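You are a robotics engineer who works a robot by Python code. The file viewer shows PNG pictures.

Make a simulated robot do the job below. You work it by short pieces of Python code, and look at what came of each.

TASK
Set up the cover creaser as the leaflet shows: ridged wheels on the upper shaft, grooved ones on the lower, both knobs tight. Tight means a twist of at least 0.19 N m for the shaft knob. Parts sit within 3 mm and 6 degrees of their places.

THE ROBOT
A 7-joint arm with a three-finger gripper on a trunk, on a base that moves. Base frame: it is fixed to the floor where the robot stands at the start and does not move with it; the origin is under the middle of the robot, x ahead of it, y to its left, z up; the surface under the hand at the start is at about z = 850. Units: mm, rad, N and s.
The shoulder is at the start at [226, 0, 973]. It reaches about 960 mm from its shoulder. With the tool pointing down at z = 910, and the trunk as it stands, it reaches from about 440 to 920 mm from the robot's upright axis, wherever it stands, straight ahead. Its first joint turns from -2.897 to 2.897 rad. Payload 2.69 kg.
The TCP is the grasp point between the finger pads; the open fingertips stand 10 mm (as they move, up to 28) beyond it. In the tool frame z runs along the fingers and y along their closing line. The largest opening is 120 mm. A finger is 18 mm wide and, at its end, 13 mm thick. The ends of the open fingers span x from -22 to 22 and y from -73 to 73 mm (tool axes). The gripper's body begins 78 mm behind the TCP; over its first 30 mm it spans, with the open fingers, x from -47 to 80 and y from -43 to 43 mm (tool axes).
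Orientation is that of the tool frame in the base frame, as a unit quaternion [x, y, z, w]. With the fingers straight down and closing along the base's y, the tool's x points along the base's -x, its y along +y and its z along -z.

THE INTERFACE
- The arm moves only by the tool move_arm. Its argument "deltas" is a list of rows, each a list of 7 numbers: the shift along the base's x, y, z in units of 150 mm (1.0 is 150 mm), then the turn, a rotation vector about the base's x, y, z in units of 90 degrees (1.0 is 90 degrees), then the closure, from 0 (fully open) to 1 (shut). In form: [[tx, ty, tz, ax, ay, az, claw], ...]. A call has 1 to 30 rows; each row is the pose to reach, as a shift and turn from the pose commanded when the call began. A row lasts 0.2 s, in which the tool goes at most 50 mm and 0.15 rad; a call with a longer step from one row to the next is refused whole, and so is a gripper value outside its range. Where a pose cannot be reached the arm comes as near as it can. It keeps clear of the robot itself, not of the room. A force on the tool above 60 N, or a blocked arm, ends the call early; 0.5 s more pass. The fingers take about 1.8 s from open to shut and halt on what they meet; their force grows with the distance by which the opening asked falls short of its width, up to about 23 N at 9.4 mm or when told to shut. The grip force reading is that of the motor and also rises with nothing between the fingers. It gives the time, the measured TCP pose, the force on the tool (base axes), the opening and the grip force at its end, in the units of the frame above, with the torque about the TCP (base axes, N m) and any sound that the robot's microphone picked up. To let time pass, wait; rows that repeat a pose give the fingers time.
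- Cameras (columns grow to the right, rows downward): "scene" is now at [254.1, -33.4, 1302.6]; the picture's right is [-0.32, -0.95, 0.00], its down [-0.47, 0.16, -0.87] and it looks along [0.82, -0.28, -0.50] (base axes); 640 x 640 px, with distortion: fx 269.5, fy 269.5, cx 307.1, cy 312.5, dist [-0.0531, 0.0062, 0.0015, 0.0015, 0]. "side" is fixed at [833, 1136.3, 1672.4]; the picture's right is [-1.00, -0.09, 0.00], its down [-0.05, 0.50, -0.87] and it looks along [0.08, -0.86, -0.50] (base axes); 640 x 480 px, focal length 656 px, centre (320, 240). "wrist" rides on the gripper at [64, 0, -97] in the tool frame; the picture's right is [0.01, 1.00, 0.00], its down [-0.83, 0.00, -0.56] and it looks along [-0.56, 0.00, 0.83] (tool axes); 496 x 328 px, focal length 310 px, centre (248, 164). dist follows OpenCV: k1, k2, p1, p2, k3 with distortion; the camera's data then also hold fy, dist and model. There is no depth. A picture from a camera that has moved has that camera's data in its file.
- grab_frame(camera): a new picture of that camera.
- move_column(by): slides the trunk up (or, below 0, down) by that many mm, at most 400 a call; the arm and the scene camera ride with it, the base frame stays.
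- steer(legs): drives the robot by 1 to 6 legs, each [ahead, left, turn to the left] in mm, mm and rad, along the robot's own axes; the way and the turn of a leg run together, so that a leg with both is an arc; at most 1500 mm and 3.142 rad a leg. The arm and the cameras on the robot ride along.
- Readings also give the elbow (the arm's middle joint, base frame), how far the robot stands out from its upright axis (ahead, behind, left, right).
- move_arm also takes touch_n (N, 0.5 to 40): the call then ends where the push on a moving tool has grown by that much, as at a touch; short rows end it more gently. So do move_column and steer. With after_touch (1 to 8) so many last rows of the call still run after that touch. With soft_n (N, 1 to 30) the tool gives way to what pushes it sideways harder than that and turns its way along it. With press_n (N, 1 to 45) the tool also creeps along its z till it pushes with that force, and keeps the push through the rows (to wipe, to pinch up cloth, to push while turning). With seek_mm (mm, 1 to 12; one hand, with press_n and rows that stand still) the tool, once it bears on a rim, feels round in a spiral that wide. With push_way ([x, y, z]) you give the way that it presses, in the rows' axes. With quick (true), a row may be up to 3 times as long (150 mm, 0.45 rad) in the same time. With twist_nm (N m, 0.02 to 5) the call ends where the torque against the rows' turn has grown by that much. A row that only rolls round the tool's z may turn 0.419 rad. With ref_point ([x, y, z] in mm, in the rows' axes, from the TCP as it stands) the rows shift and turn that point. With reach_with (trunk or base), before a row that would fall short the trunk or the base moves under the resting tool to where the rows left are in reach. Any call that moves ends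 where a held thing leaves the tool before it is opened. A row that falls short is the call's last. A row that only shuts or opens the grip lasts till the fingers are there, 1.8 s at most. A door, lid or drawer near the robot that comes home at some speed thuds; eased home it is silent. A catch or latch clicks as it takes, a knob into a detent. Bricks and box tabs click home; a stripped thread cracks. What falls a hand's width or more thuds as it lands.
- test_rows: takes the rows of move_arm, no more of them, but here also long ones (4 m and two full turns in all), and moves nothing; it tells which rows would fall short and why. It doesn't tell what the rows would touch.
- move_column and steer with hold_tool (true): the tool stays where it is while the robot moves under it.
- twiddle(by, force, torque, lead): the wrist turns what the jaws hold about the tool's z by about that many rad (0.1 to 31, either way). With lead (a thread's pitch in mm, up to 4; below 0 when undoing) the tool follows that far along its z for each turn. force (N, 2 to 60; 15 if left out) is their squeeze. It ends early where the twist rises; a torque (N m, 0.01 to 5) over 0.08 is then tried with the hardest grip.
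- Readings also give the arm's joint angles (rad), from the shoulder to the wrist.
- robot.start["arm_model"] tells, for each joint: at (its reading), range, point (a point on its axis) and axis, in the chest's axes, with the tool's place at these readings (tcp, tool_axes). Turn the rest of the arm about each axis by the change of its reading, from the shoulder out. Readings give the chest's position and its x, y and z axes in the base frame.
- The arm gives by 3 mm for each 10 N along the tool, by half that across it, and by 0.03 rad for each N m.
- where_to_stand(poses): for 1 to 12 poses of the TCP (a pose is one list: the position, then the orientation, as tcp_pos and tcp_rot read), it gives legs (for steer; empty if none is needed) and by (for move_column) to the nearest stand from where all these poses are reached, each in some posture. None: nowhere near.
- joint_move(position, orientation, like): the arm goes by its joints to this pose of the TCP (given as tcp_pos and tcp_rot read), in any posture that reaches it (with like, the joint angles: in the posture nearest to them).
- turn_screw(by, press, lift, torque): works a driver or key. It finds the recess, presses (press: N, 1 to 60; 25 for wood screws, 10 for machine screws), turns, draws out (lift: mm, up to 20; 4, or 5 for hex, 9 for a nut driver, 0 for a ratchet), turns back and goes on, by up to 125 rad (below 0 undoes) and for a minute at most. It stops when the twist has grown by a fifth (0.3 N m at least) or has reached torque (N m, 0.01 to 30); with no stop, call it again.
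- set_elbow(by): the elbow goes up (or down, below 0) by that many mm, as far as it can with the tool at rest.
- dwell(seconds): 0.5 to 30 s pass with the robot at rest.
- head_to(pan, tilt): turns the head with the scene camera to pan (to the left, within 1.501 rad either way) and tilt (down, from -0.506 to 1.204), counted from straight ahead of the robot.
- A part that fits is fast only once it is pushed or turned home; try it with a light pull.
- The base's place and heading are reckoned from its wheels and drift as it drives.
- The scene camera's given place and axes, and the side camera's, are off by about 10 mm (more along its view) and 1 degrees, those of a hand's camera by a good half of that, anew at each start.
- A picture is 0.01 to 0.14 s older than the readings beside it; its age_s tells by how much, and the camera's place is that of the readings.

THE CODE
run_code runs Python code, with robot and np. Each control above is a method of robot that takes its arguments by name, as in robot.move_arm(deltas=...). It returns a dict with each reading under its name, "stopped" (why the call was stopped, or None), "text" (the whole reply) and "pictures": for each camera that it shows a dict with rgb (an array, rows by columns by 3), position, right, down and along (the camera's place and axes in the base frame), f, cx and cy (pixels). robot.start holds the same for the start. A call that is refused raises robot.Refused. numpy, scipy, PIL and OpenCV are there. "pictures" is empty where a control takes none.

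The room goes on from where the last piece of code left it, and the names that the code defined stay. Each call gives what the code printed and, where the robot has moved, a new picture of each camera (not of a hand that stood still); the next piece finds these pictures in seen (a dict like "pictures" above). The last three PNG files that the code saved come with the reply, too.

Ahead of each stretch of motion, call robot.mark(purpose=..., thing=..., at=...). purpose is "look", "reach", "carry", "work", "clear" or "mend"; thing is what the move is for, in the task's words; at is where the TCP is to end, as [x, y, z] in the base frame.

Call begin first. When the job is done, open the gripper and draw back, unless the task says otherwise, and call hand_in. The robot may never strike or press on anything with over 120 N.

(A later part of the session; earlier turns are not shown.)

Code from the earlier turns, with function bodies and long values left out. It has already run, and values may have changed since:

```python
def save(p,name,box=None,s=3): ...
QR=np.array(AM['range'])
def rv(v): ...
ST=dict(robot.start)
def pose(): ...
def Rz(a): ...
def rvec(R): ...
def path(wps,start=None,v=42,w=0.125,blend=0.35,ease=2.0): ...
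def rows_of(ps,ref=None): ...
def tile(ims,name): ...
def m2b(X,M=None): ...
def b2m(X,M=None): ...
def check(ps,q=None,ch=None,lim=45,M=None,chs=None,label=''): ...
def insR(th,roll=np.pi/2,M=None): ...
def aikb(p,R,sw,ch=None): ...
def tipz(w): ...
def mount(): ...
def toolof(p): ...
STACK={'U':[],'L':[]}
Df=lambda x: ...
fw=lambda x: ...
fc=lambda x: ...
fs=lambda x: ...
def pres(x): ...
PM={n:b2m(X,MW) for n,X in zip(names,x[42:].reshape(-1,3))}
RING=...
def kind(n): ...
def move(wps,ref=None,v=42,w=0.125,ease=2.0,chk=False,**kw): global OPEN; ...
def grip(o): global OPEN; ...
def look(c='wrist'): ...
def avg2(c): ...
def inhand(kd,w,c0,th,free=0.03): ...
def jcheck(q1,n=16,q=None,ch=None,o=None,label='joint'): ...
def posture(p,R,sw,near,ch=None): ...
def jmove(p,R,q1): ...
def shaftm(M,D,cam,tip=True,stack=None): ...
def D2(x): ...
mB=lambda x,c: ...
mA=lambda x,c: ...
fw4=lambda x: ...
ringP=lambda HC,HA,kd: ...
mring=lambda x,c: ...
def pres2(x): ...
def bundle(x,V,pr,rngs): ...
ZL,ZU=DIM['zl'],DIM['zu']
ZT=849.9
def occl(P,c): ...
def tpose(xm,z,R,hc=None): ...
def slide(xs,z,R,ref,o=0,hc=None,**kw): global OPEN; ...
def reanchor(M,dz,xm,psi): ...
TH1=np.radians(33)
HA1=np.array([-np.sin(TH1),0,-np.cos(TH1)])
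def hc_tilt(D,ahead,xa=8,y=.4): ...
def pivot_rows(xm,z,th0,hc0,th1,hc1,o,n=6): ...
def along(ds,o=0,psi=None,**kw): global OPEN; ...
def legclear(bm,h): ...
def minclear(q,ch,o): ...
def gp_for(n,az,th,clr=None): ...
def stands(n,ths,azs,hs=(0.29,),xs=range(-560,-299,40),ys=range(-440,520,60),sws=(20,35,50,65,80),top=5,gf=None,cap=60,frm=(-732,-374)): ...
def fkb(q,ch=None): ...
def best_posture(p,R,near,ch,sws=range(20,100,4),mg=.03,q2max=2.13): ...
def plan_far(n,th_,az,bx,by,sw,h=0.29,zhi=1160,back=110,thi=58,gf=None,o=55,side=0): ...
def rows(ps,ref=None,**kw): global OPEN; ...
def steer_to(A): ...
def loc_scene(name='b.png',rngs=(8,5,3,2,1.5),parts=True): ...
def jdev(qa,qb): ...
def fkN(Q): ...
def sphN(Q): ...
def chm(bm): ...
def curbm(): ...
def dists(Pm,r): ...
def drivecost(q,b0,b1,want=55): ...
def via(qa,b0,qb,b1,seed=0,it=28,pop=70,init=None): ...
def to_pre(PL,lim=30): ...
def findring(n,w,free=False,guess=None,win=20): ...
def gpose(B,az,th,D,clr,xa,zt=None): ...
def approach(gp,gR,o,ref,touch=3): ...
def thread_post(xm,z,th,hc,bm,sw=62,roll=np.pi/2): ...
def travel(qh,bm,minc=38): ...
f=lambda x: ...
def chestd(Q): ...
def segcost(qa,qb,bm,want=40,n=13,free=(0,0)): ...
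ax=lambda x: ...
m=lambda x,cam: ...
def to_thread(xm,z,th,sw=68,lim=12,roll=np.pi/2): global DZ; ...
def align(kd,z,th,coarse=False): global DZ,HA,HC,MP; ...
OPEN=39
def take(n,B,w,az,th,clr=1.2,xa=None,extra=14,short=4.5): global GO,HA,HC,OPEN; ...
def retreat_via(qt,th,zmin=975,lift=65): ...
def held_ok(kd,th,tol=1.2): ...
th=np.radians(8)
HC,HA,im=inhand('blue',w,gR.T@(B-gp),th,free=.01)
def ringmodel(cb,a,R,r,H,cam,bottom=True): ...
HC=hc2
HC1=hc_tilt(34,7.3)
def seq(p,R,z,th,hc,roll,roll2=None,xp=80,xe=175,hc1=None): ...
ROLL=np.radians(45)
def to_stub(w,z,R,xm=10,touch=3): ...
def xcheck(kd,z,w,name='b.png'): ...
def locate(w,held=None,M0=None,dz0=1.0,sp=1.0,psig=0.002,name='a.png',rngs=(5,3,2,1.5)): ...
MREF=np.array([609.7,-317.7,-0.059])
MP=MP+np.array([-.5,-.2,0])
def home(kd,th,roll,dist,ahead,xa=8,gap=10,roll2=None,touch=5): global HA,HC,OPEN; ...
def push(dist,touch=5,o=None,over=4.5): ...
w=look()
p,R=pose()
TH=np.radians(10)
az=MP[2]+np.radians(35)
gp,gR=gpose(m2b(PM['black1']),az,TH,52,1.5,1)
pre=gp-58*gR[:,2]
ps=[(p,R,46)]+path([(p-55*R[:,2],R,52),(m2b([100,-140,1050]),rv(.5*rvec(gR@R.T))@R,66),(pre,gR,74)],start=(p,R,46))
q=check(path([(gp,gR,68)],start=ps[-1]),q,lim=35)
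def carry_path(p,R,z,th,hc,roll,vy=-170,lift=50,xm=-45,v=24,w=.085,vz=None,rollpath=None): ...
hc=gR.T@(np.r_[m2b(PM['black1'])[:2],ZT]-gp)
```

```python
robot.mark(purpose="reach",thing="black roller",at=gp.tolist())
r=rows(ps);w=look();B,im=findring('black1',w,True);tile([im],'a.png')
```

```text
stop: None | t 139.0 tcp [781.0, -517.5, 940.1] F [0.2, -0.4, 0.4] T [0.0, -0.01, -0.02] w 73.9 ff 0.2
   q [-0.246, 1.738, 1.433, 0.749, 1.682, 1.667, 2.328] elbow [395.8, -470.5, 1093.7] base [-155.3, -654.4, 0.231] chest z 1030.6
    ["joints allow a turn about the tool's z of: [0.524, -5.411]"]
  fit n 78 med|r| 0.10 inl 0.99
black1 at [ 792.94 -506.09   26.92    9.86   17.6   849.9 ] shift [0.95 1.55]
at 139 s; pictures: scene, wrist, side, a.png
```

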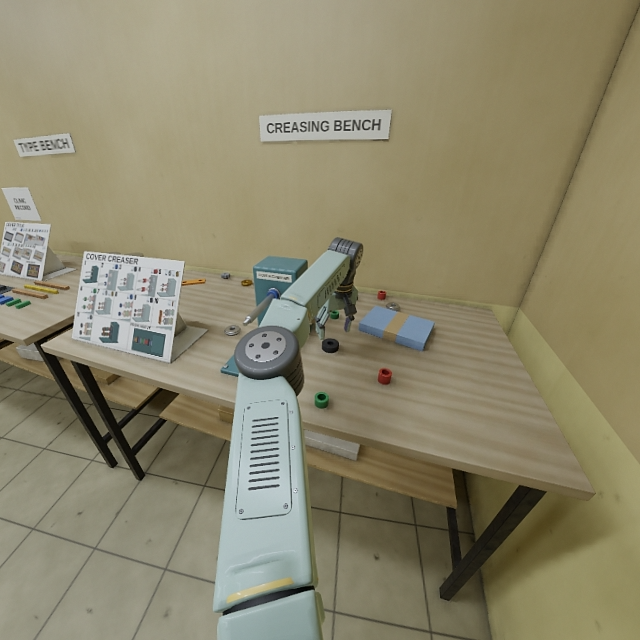

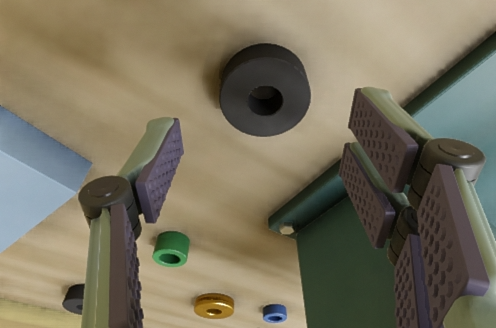

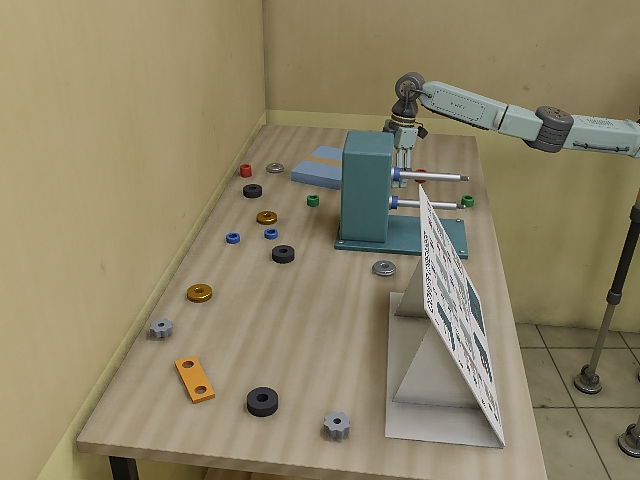

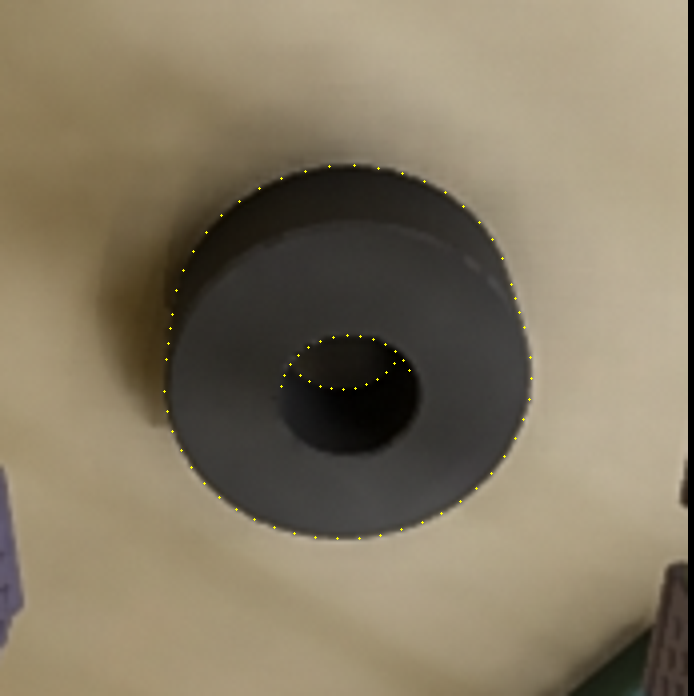

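```python
RING['black']=(27,10.0,17.9);B[2]=ZT
w,im=take('black1',B,w,az,TH,clr=1.5,xa=1.5,short=None);ims=[im];ROLL=np.radians(85)
assert abs(ST['width']-53.5)<1.5
robot.mark(purpose="carry",thing="black roller",at=tpose(-45,ZU,insR(TH,ROLL)).tolist())
MP=MREF.copy();DZ=0.7;p,R=pose();c_=carry_path(p,R,ZU,TH,HC,ROLL,vy=-130,xm=-50);check(c_,lim=30);r=rows(c_)
def align(kd,z,th,M0=None,sp=1.5):
    global HC,HA,MP,DZ
    w=look();HC,HA,im=inhand(kd,w,HC,th,free=.012);M,dz=locate(w,kd,M0,dz0=0.7,sp=sp);tp,tR=toolof(w);print('ring face',b2m(tp+tR@HC,M)-[0,0,z+dz]);MP,DZ=M,dz;xcheck(kd,z,w);return w
ok,im=held_ok('black',TH);print(ok)
if ok: w=align('black',ZU,TH)
```

```text
stop: None | t 141.7 tcp [790.1, -505.7, 881.9] F [-0.4, 0.4, 0.4] T [0.01, 0.04, 0.01] w 52.8 ff 22.8
   q [-0.246, 1.662, 1.473, 0.738, 1.712, 1.587, 2.334] elbow [400.9, -469.2, 1066.2] base [-155.3, -654.4, 0.231] chest z 1030.6
    ["joints allow a turn about the tool's z of: [0.524, -5.411]"]
  fit n 59 med|r| 0.16 inl 0.97
in hand [ 2.115 -0.195 31.18 ] d [-0.264 -0.195 -0.903] tilt [0.317 0.343]
 n 26 err 0.0 q [-1.64  0.79  1.17  2.34  2.35  0.81  1.25] margin [1.23 0.46 1.1  0.2  0.51 0.41 0.69] maxstep 0.16 elbow [  22. -342.  786.] {}
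stop: None | t 147.3 tcp [529.7, -316.3, 1019.7] F [-0.1, -0.3, 0.3] T [-0.02, -0.01, -0.01] w 52.8 ff 23.0
   q [-1.604, 0.761, 1.127, 2.339, 2.337, 0.833, 1.276] elbow [30.6, -346.4, 775.9] base [-155.3, -654.4, 0.231] chest z 1026.5
    ["joints allow a turn about the tool's z of: [2.618, -4.712]"]
  fit n 62 med|r| 0.11 inl 0.97
in hand [ 1.475 -0.12  32.142] d [-0.639  0.075  0.962] tilt [-0.292 -0.955]
held: edge points 59
True
  fit n 61 med|r| 0.12 inl 0.97
in hand [ 1.495 -0.129 32.125] d [-0.62   0.066  0.945] tilt [-0.245 -0.9  ]
  fit n 75 med|r| 0.27 inl 0.83
machine [ 608.221 -319.026   -0.06     0.284] change [-1.479 -1.326 -0.001]
ring face [-48.219   1.637   0.011]
at 147 s; pictures: scene, wrist, side, a.png, b.png
```

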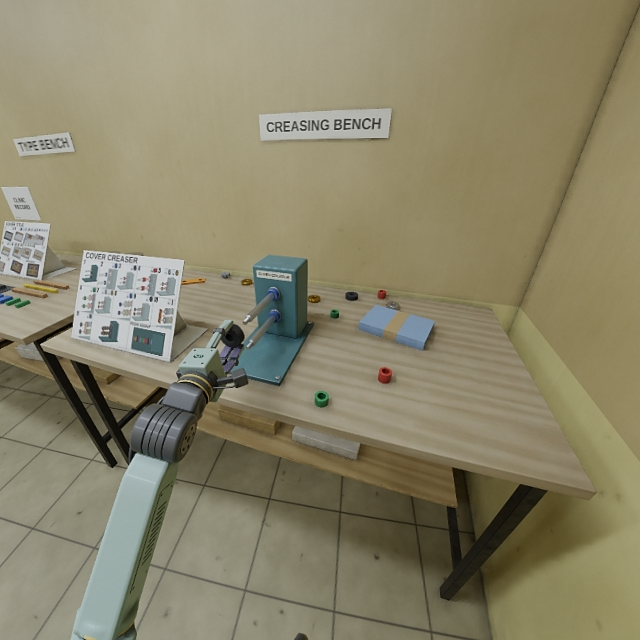

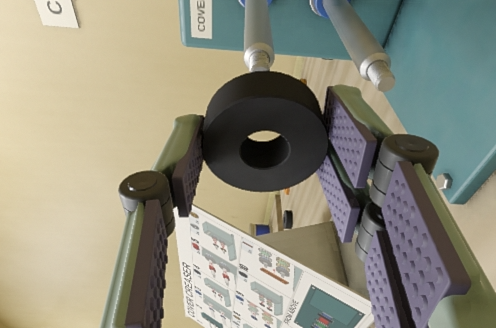

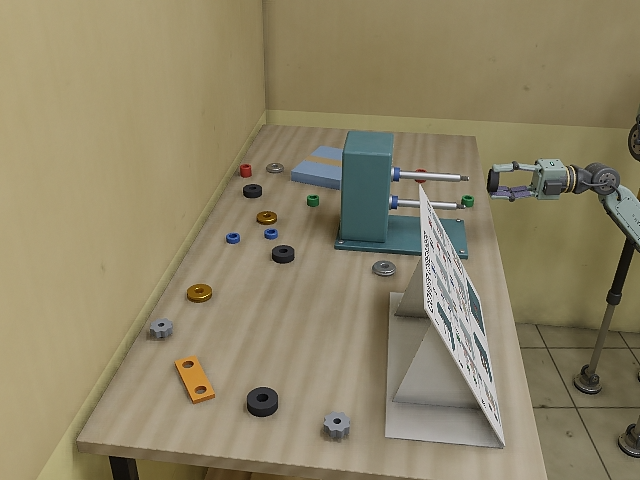

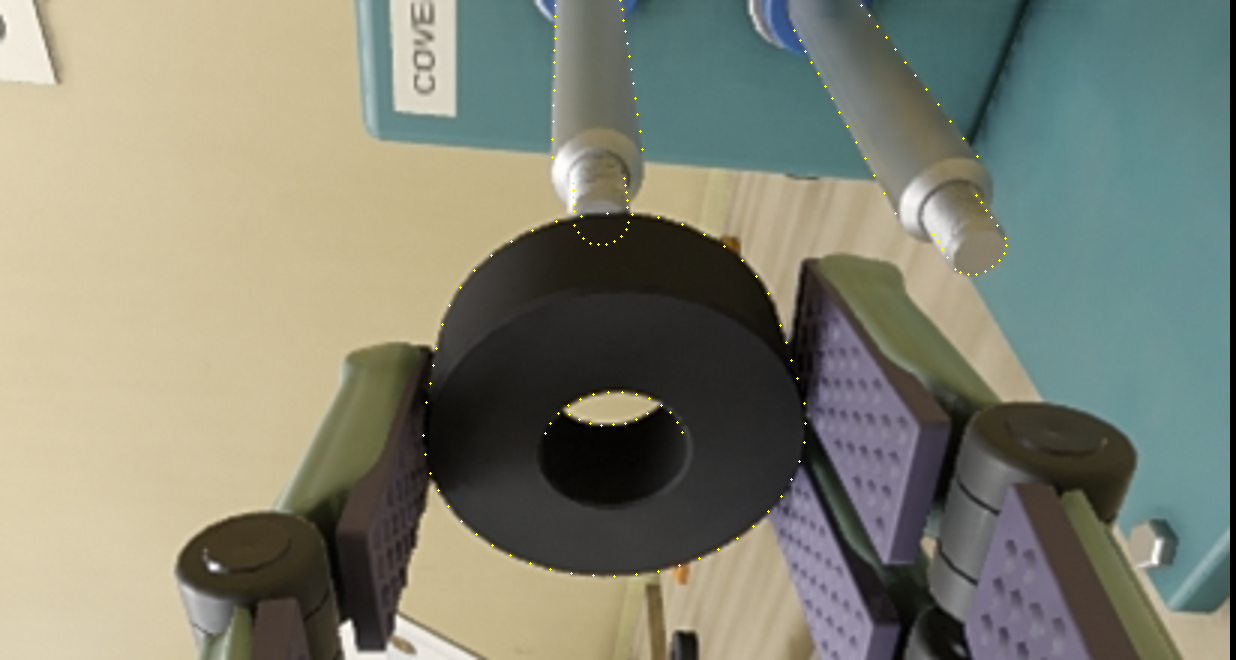

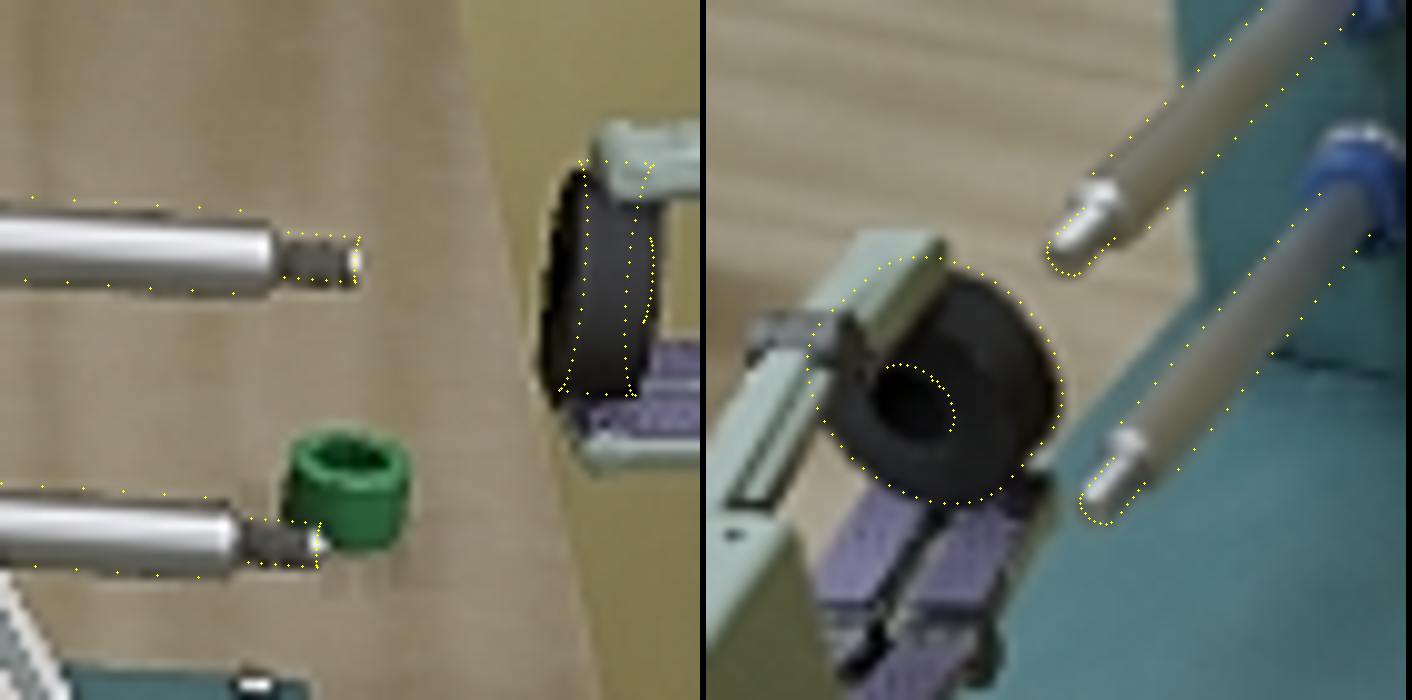

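```python
def thread(w,z,th,roll,xe,touch=6,fine=True,tail=()):
    ref=toolof(w);R=insR(th,roll);x0=b2m(ref[0]+ref[1]@HC)[0]
    xs=list(np.linspace(x0,12,5)[1:])+[15,17.5,20,22,24,27]+(list(np.linspace(27,xe-2,max(2,int((xe-29)/12)+2))[1:]) if xe>31 else [])+[xe]+list(tail)
    r=slide(xs,z,R,ref,o=OPEN,touch_n=touch);tp,tR=pose();xm=b2m(tp+tR@HC)[0];print('ring face at %.1f'%xm);return r,xm
r,xm=thread(w,ZU,TH,ROLL,75)
if not r['stopped']:
    robot.mark(purpose="work",thing="black roller",at=tpose(160,ZU,insR(TH1,np.radians(45)),hc_tilt(54,3)).tolist())
    r=home('black',TH,ROLL,175-14-75,3.5,xa=7,roll2=np.radians(45))
w=look();save(w,'a.png',(100,0,420,200),4);save(look('side'),'b.png',(360,130,520,240),7)
```

```text
stop: None | t 153.4 tcp [651.1, -325.2, 1019.7] F [-1.8, 2.0, -0.6] T [-0.02, -0.02, 0.03] w 52.8 ff 22.5
   q [-1.216, 0.852, 1.031, 2.063, 2.583, 0.778, 1.14] elbow [135.4, -330.6, 806.5] base [-155.3, -654.4, 0.231] chest z 1026.5
    ["joints allow a turn about the tool's z of: [2.618, -5.585]"]
ring face at 75.0
Traceback (most recent call last):
  File "code77", line 9, in <module>
    r=home('black',TH,ROLL,175-14-75,3.5,xa=7,roll2=np.radians(45))
  File "code72", line 9, in home
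    ps.append((ps[-1][0],ps[-1][1],0));r=rows(ps,(tp,tR));HC,HA=hc1,HA1
                                         ~~~~^^^^^^^^^^^^
  File "code32", line 5, in rows
    r=upd(robot.move_arm(deltas=rows_of(ps,ref),**kw));OPEN=max(0,ps[-1][2]);brief(r);return r
          ~~~~~~~~~~~~~~^^^^^^^^^^^^^^^^^^^^^^^^^^^^^
Refused: row 4 steps farther than a row can; nothing moved
at 153 s; pictures: scene, wrist, side
```

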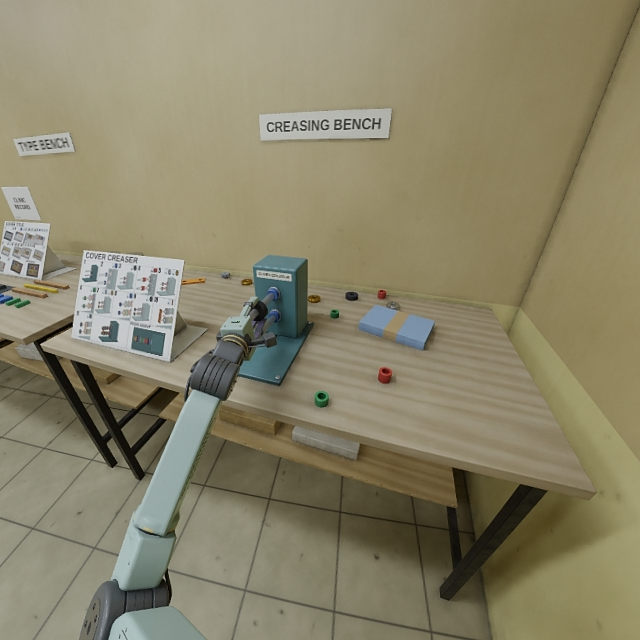

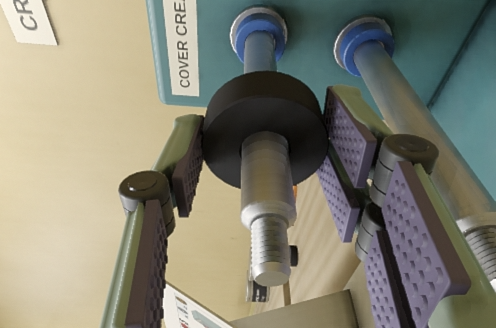

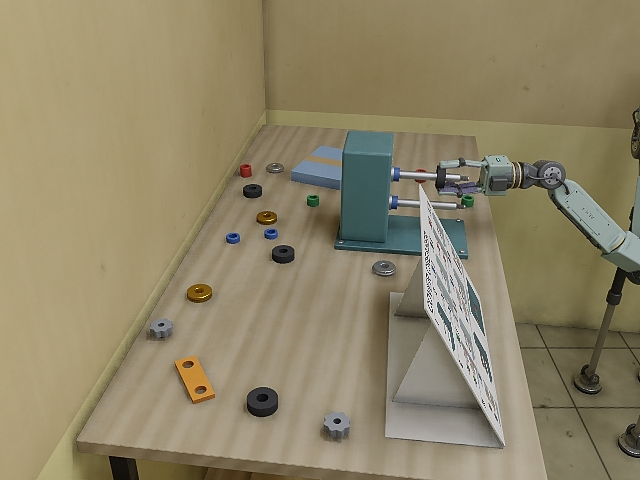

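```python
def home(kd,th,roll,dist,ahead,xa=8,gap=10,roll2=None,touch=5,th1=None):
    """ring is on the shaft in the hand: swing aside about it, pinch, slide on by about dist till it touches"""
    global HC,HA,OPEN
    th1=TH1 if th1 is None else th1;D=2*RING[kd][0];tp,tR=pose();F=tp+tR@HC;ha=np.array([-np.sin(th1),0,-np.cos(th1)]);hc1=np.array([xa,HC[1],tipz(D)])-ha*ahead
    o=D+gap;roll2=roll if roll2 is None else roll2;ps=[(tp,tR,o)];E=tR@insR(th,roll).T
    n=max(5,int(np.ceil(np.hypot(th1-th,roll2-roll)*np.pi/2/.125)))
    for u in (1-np.cos(np.linspace(0,np.pi,n+1)[1:]))/2:
        R=rv((1-u)*rvec(E))@insR(th+u*(th1-th),roll+u*(roll2-roll));ps.append((F-R@(HC+u*(hc1-HC)),R,o))
    a=Rz(MP[2])@[1,0,0];full=ps+[(ps[-1][0]+a*d,ps[-1][1],D) for d in np.linspace(10,dist,6)];check(full,lim=20)
    t=robot.test_rows(deltas=rows_of(full,(tp,tR)))['text'];assert t.startswith('every'),t
    ps.append((ps[-1][0],ps[-1][1],0));r=rows(ps,(tp,tR));HC,HA=hc1,ha
    assert not r['stopped'] and abs(r['width']-D)<2.5
    return push(dist,touch)
r=home('black',TH,ROLL,175-14-75,3.5,xa=7,roll2=np.radians(45))
w=look();save(w,'a.png',(100,0,420,200),4);save(look('side'),'b.png',(360,130,520,240),7)
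```

```text
n 18 err 0.1 q [-0.72  1.06  0.75  1.76  2.79  1.36  0.39] margin [1.65 1.11 1.53 0.46 0.08 0.52 1.86] maxstep 0.11 elbow [ 276. -352.  872.] {('shaftL', 'knuckle'): (10, 0), ('shaftU', 'knuckle'): (18, 12), ('shaftU', 'box'): (7, 17)}
stop: None | t 157.9 tcp [653.6, -328.4, 1026.6] F [-0.7, 0.1, -0.2] T [0.01, 0.02, -0.02] w 53.5 ff 22.9
   q [-0.873, 0.962, 0.744, 2.028, 2.721, 1.492, 0.424] elbow [228.5, -336.3, 843.0] base [-155.3, -654.4, 0.231] chest z 1026.5
    ["joints allow a turn about the tool's z of: [3.665, -3.665]"]
stop: stopped in row 4: the force on the tool changed by as much as was asked; the commanded pose now lies on the row's line, as far along as the tool got | t 159.1 tcp [659.6, -330.0, 1026.9] F [-0.3, -0.2, 0.6] T [-0.01, 0.01, 0.0] w 53.5 ff 22.6
   q [-0.864, 0.967, 0.745, 2.012, 2.724, 1.485, 0.422] elbow [233.4, -337.5, 839.4] base [-155.3, -654.4, 0.231] chest z 1026.5
    ["joints allow a turn about the tool's z of: [3.665, -3.665]", "stopped in row 4: the force on the tool changed by as much as was asked; the commanded pose now lies on the row's line, as far along as the tool got"]
slid 6.1 of 86.0
at 159 s; pictures: scene, wrist, side, a.png, b.png
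```

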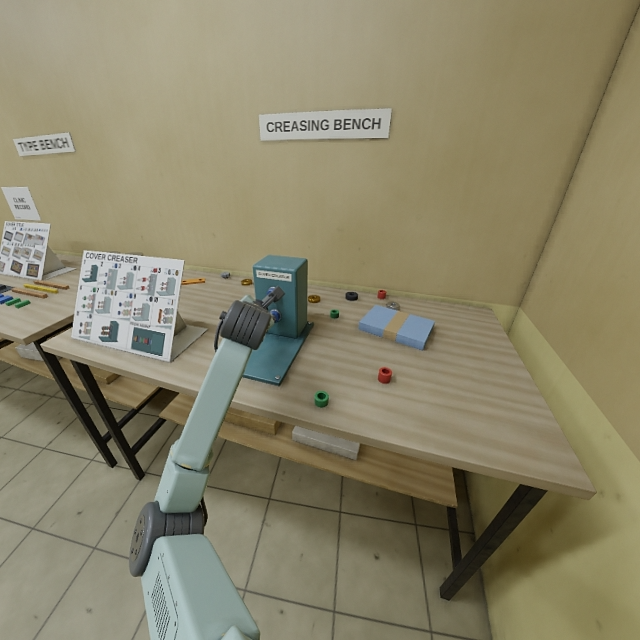

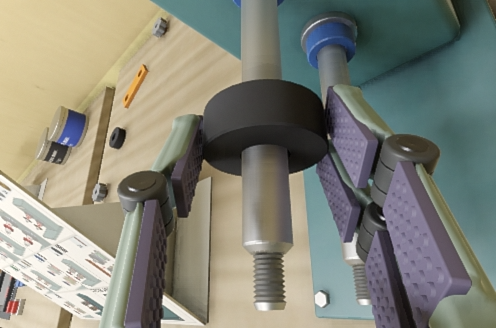

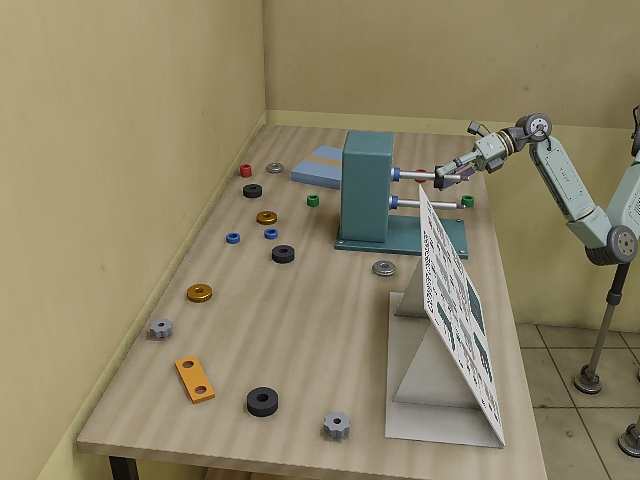

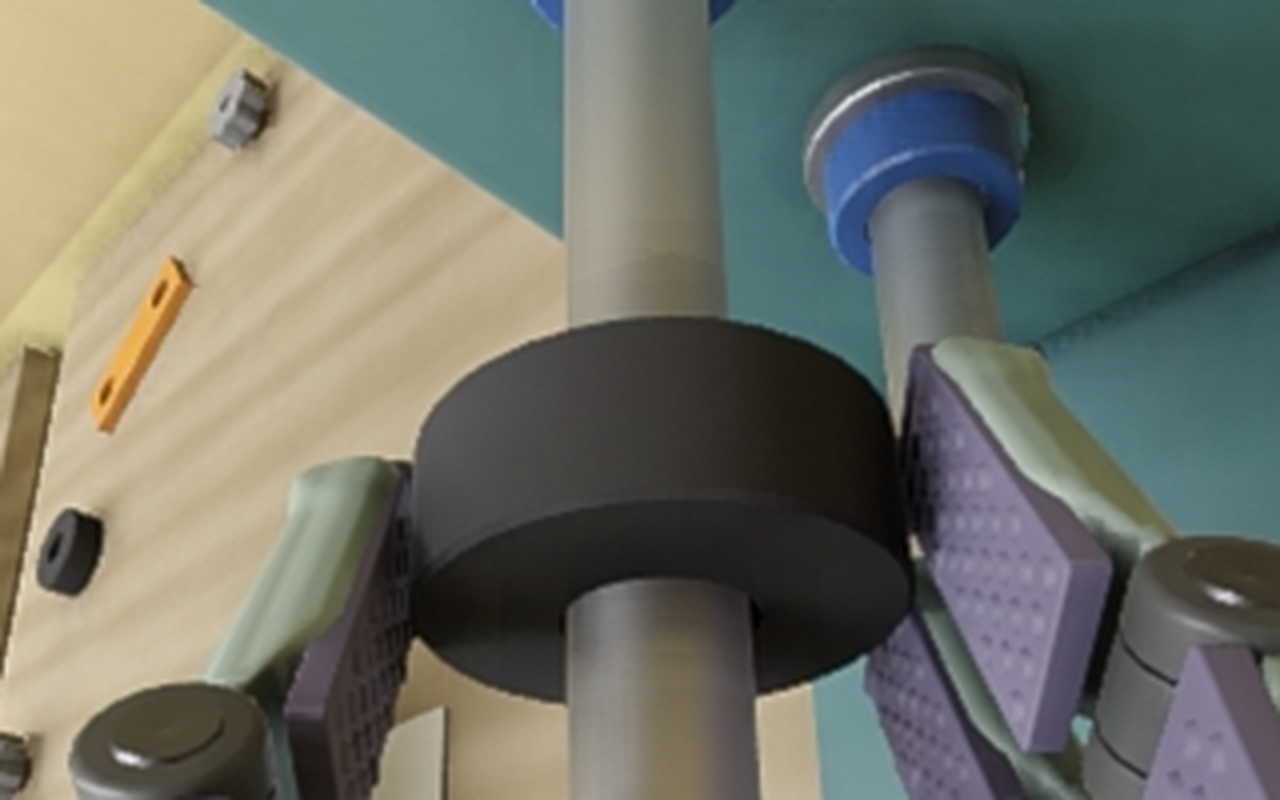

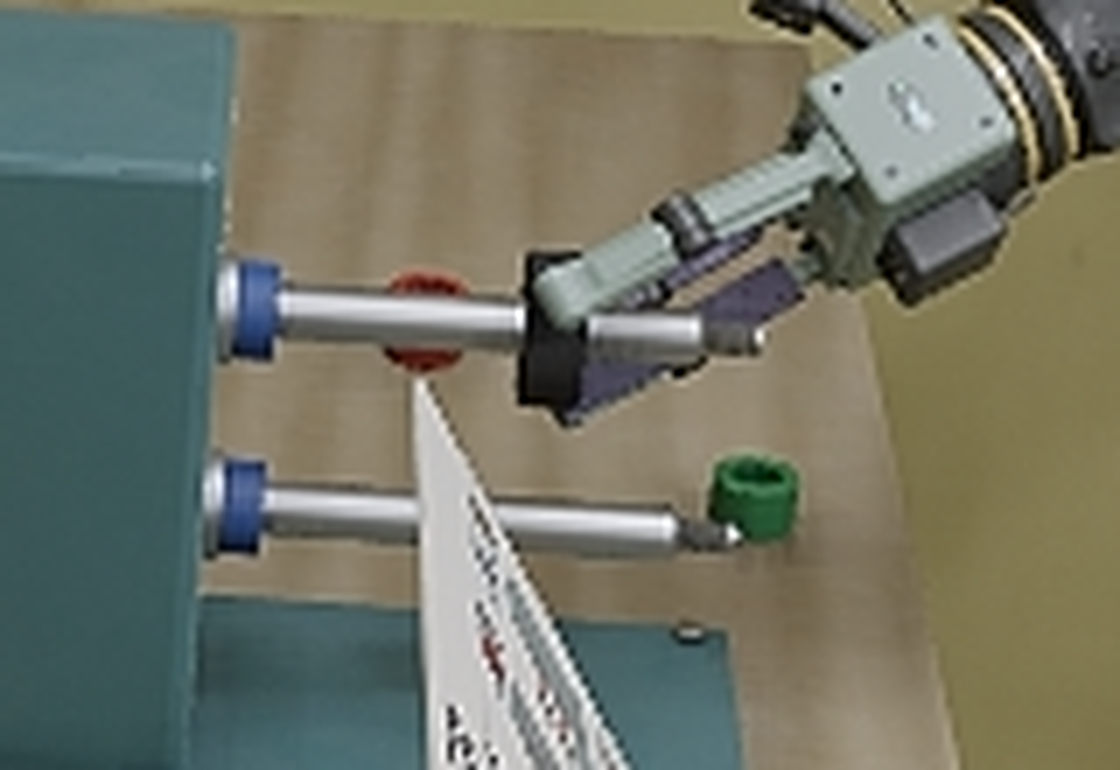

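```python
r=push(80,touch=12)
w=look();save(w,'a.png',(100,0,420,200),4);save(look('side'),'b.png',(360,130,520,240),7)
```

```text
stop: None | t 163.9 tcp [739.8, -333.9, 1026.6] F [0.0, -0.2, 1.1] T [-0.01, -0.02, -0.03] w 53.5 ff 23.2
   q [-0.723, 1.068, 0.761, 1.747, 2.775, 1.353, 0.391] elbow [277.0, -351.1, 875.9] base [-155.3, -654.4, 0.231] chest z 1026.5
    ["joints allow a turn about the tool's z of: [3.665, -3.491]"]
slid 80.3 of 80.0
at 164 s; pictures: scene, wrist, side, a.png, b.png
```

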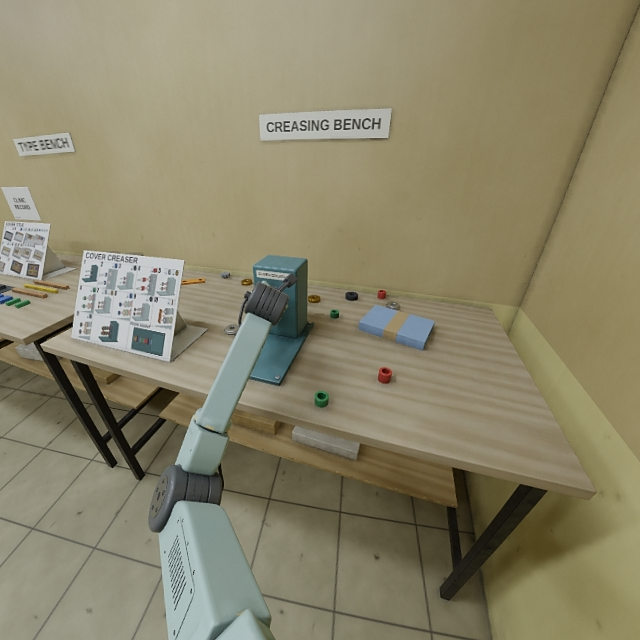

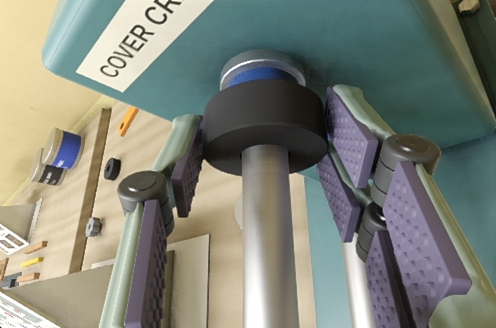

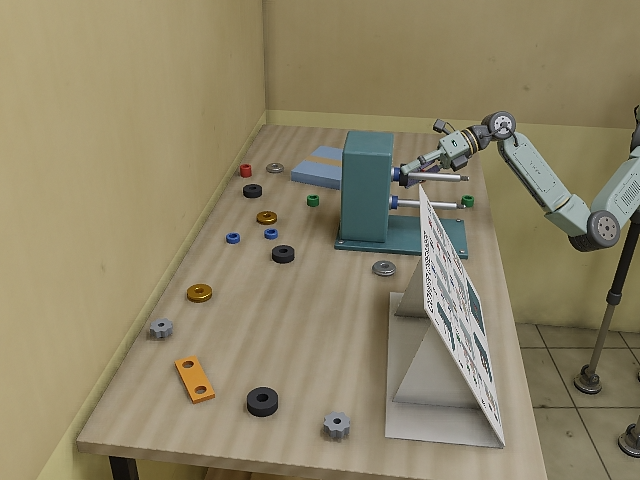

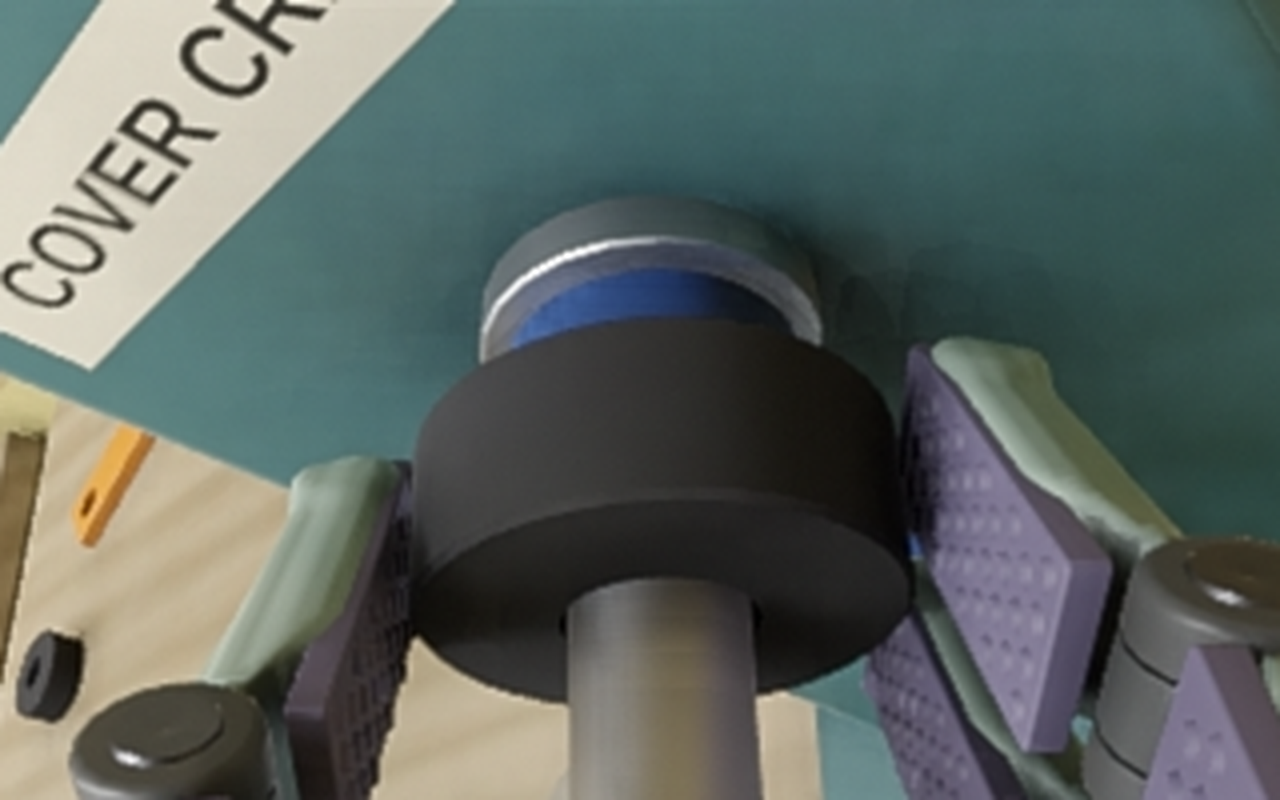

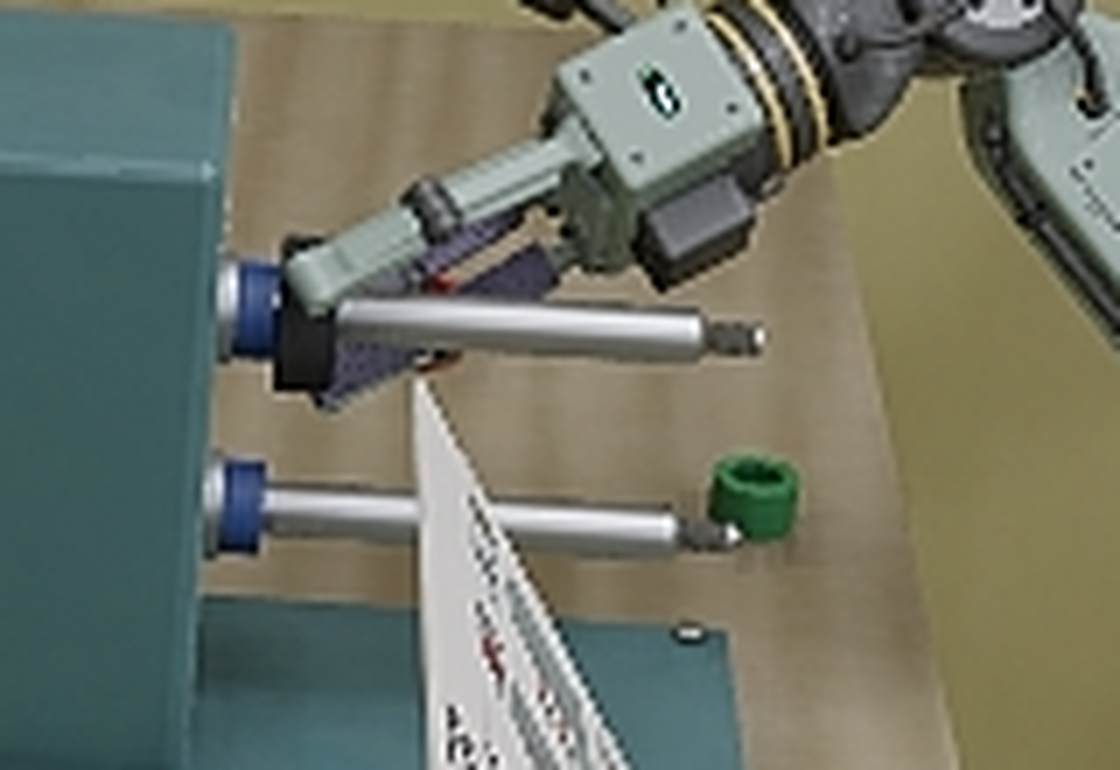

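```python
STACK['U'].append((20,27));RING['steel']=(25,10.1,12);RING['brass']=(26,10.1,12)
def stands2(n,azs,th_=10,hs=(0.29,),xs=range(-520,-279,30),ys=range(-440,620,40),sws=(55,70,85),top=3,frm=(-745,-374),cap=55,gf=None,brs=(1,)):
    C=[];Q=[]
    for az in azs:
        gp,gR=(gf or gp_for)(n,np.radians(az),np.radians(th_));gpm=b2m(gp);gRm=Rz(-MP[2])@gR
        for h in hs:
          for bx in xs:
            if legclear((bx,0),h)<25: continue
            for by in ys:
                ch=chm((bx,by,h))
                if not 560<np.linalg.norm(gpm-235*gRm[:,2]-ch[0]-ch[1]@[100,0,0])<688: continue
                for sw in sws:
                    for q in aikb(gpm,gRm,np.radians(sw),ch):
                        if np.sign(q[5]) in brs and np.minimum(q-QR[:,0],QR[:,1]-q).min()>.08: C.append((az,h,bx,by,sw));Q.append(q)
    if not Q: print(n,'none');return []
    P,r,_=sphN(np.array(Q));Pm=np.array([p@chm((c[2],c[3],c[1]))[1].T+chm((c[2],c[3],c[1]))[0] for p,c in zip(P,C)]);d=dists(Pm,r)
    arm=d[:,:22].min(1);hand=d[:,22:-2].min(1);sc=np.minimum(arm,cap)+np.minimum(hand,25)-.03*np.array([np.hypot(c[2]-frm[0],c[3]-frm[1]) for c in C])+.05*np.array([c[4] for c in C])
    np.set_printoptions(precision=2)
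    for i in np.argsort(-sc)[:top]: print(n,'az,h,bx,by,sw',C[i],'arm %.0f hand %.0f'%(arm[i],hand[i]),Q[i])
for n in ('blackF','black2','redF','steelF','green1','brass1','brass2','blue2','blueF','steel2','black3'):
    stands2(n,(-60,-30,0,30,60,90),hs=(0,0.29),top=3)
```

```text
blackF az,h,bx,by,sw (30, 0, -340, -400, 70) arm 57 hand 54 [-0.73  1.83  1.84  0.9   1.31  1.39  2.48]
blackF az,h,bx,by,sw (60, 0, -310, -440, 85) arm 58 hand 42 [-0.81  1.72  1.59  0.94  1.6   1.57  1.97]
blackF az,h,bx,by,sw (60, 0, -340, -360, 55) arm 57 hand 42 [-0.59  1.93  2.09  0.88  1.13  1.38  1.92]
black2 az,h,bx,by,sw (-30, 0.29, -460, -160, 55) arm 56 hand 85 [-0.48  1.92  2.09  0.85  0.86  1.3  -2.55]
black2 az,h,bx,by,sw (-30, 0.29, -400, -200, 55) arm 59 hand 85 [-0.7   1.99  2.04  1.11  0.88  1.23 -2.56]
black2 az,h,bx,by,sw (-60, 0.29, -400, -200, 55) arm 58 hand 92 [-0.64  1.95  2.07  0.96  0.8   1.35 -1.95]
redF az,h,bx,by,sw (0, 0, -310, -440, 85) arm 30 hand 3 [-0.66  1.72  1.59  0.92  1.48  1.47  2.89]
redF az,h,bx,by,sw (0, 0, -310, -440, 70) arm 30 hand 3 [-0.65  1.83  1.83  0.92  1.24  1.36  2.91]
redF az,h,bx,by,sw (0, 0, -310, -400, 85) arm 28 hand 3 [-0.63  1.72  1.59  0.97  1.49  1.48  2.8 ]
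steelF az,h,bx,by,sw (30, 0, -400, -360, 85) arm 103 hand 68 [-0.44  1.72  1.59  0.91  1.58  1.55  2.15]
steelF az,h,bx,by,sw (0, 0.29, -400, -360, 85) arm 74 hand 68 [-0.07  1.72  1.6   0.87  1.53  1.49  2.63]
steelF az,h,bx,by,sw (0, 0, -400, -360, 85) arm 89 hand 68 [-0.5   1.72  1.59  0.96  1.51  1.48  2.68]
green1 az,h,bx,by,sw (30, 0, -490, -440, 85) arm 56 hand 69 [-0.86  1.72  1.6   0.88  1.53  1.5   2.59]
green1 az,h,bx,by,sw (30, 0, -520, -360, 55) arm 57 hand 69 [-0.67  1.93  2.09  0.88  1.06  1.3   2.53]
green1 az,h,bx,by,sw (60, 0, -490, -400, 70) arm 60 hand 70 [-0.77  1.84  1.83  0.92  1.36  1.46  1.98]
brass1 az,h,bx,by,sw (90, 0, -310, 80, 55) arm 46 hand 93 [-0.35  2.05  1.99  1.34  1.11  1.45  0.73]
brass1 az,h,bx,by,sw (60, 0.29, -310, 0, 55) arm 42 hand 93 [-0.14  2.07  1.96  1.43  1.17  1.35  1.23]
brass1 az,h,bx,by,sw (90, 0.29, -310, 0, 55) arm 41 hand 93 [-0.08  2.04  1.99  1.32  1.12  1.45  0.77]
brass2 az,h,bx,by,sw (0, 0, -310, 200, 55) arm 0 hand 53 [-0.77  2.02  2.02  1.24  1.04  1.18  2.83]
brass2 az,h,bx,by,sw (0, 0.29, -310, 120, 55) arm -3 hand 53 [-0.46  2.01  2.03  1.17  1.02  1.2   2.88]
brass2 az,h,bx,by,sw (0, 0.29, -310, 160, 55) arm -2 hand 53 [-0.42  2.02  2.02  1.21  1.04  1.19  2.8 ]
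blue2 az,h,bx,by,sw (-60, 0.29, -340, -160, 55) arm 33 hand 93 [-0.64  2.05  1.98  1.35  0.86  1.2  -2.3 ]
blue2 az,h,bx,by,sw (-60, 0, -370, -80, 55) arm 32 hand 93 [-0.85  2.03  2.01  1.27  0.85  1.22 -2.31]
blue2 az,h,bx,by,sw (-60, 0, -340, -80, 55) arm 32 hand 93 [-0.94  2.07  1.97  1.42  0.87  1.18 -2.35]
blueF az,h,bx,by,sw (60, 0, -340, 40, 55) arm 41 hand 53 [-0.48  1.98  2.05  1.07  1.15  1.38  1.63]
blueF az,h,bx,by,sw (90, 0.29, -340, 0, 85) arm 35 hand 46 [-0.09  1.72  1.6   0.83  1.6   1.72  1.14]
blueF az,h,bx,by,sw (30, 0.29, -370, -40, 55) arm 35 hand 65 [-0.16  1.94  2.09  0.9   1.1   1.32  2.28]
steel2 az,h,bx,by,sw (30, 0.29, -520, -280, 85) arm 34 hand 44 [-1.13  1.74  1.54  1.47  1.51  1.47  2.57]
steel2 az,h,bx,by,sw (30, 0.29, -520, -320, 85) arm 34 hand 44 [-1.12  1.73  1.55  1.34  1.49  1.47  2.68]
steel2 az,h,bx,by,sw (30, 0, -520, -200, 85) arm 35 hand 44 [-1.45  1.74  1.53  1.55  1.51  1.47  2.51]
black3 az,h,bx,by,sw (-60, 0.29, -400, 440, 85) arm 56 hand 92 [-0.81  1.74  1.53  1.56  1.31  1.47 -2.56]
black3 az,h,bx,by,sw (-60, 0.29, -430, 480, 85) arm 64 hand 92 [-0.68  1.74  1.54  1.48  1.32  1.47 -2.61]
black3 az,h,bx,by,sw (-60, 0.29, -490, 520, 85) arm 55 hand 92 [-0.47  1.73  1.57  1.22  1.33  1.48 -2.56]
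at 164 s; pictures: none, as the robot has not moved
```

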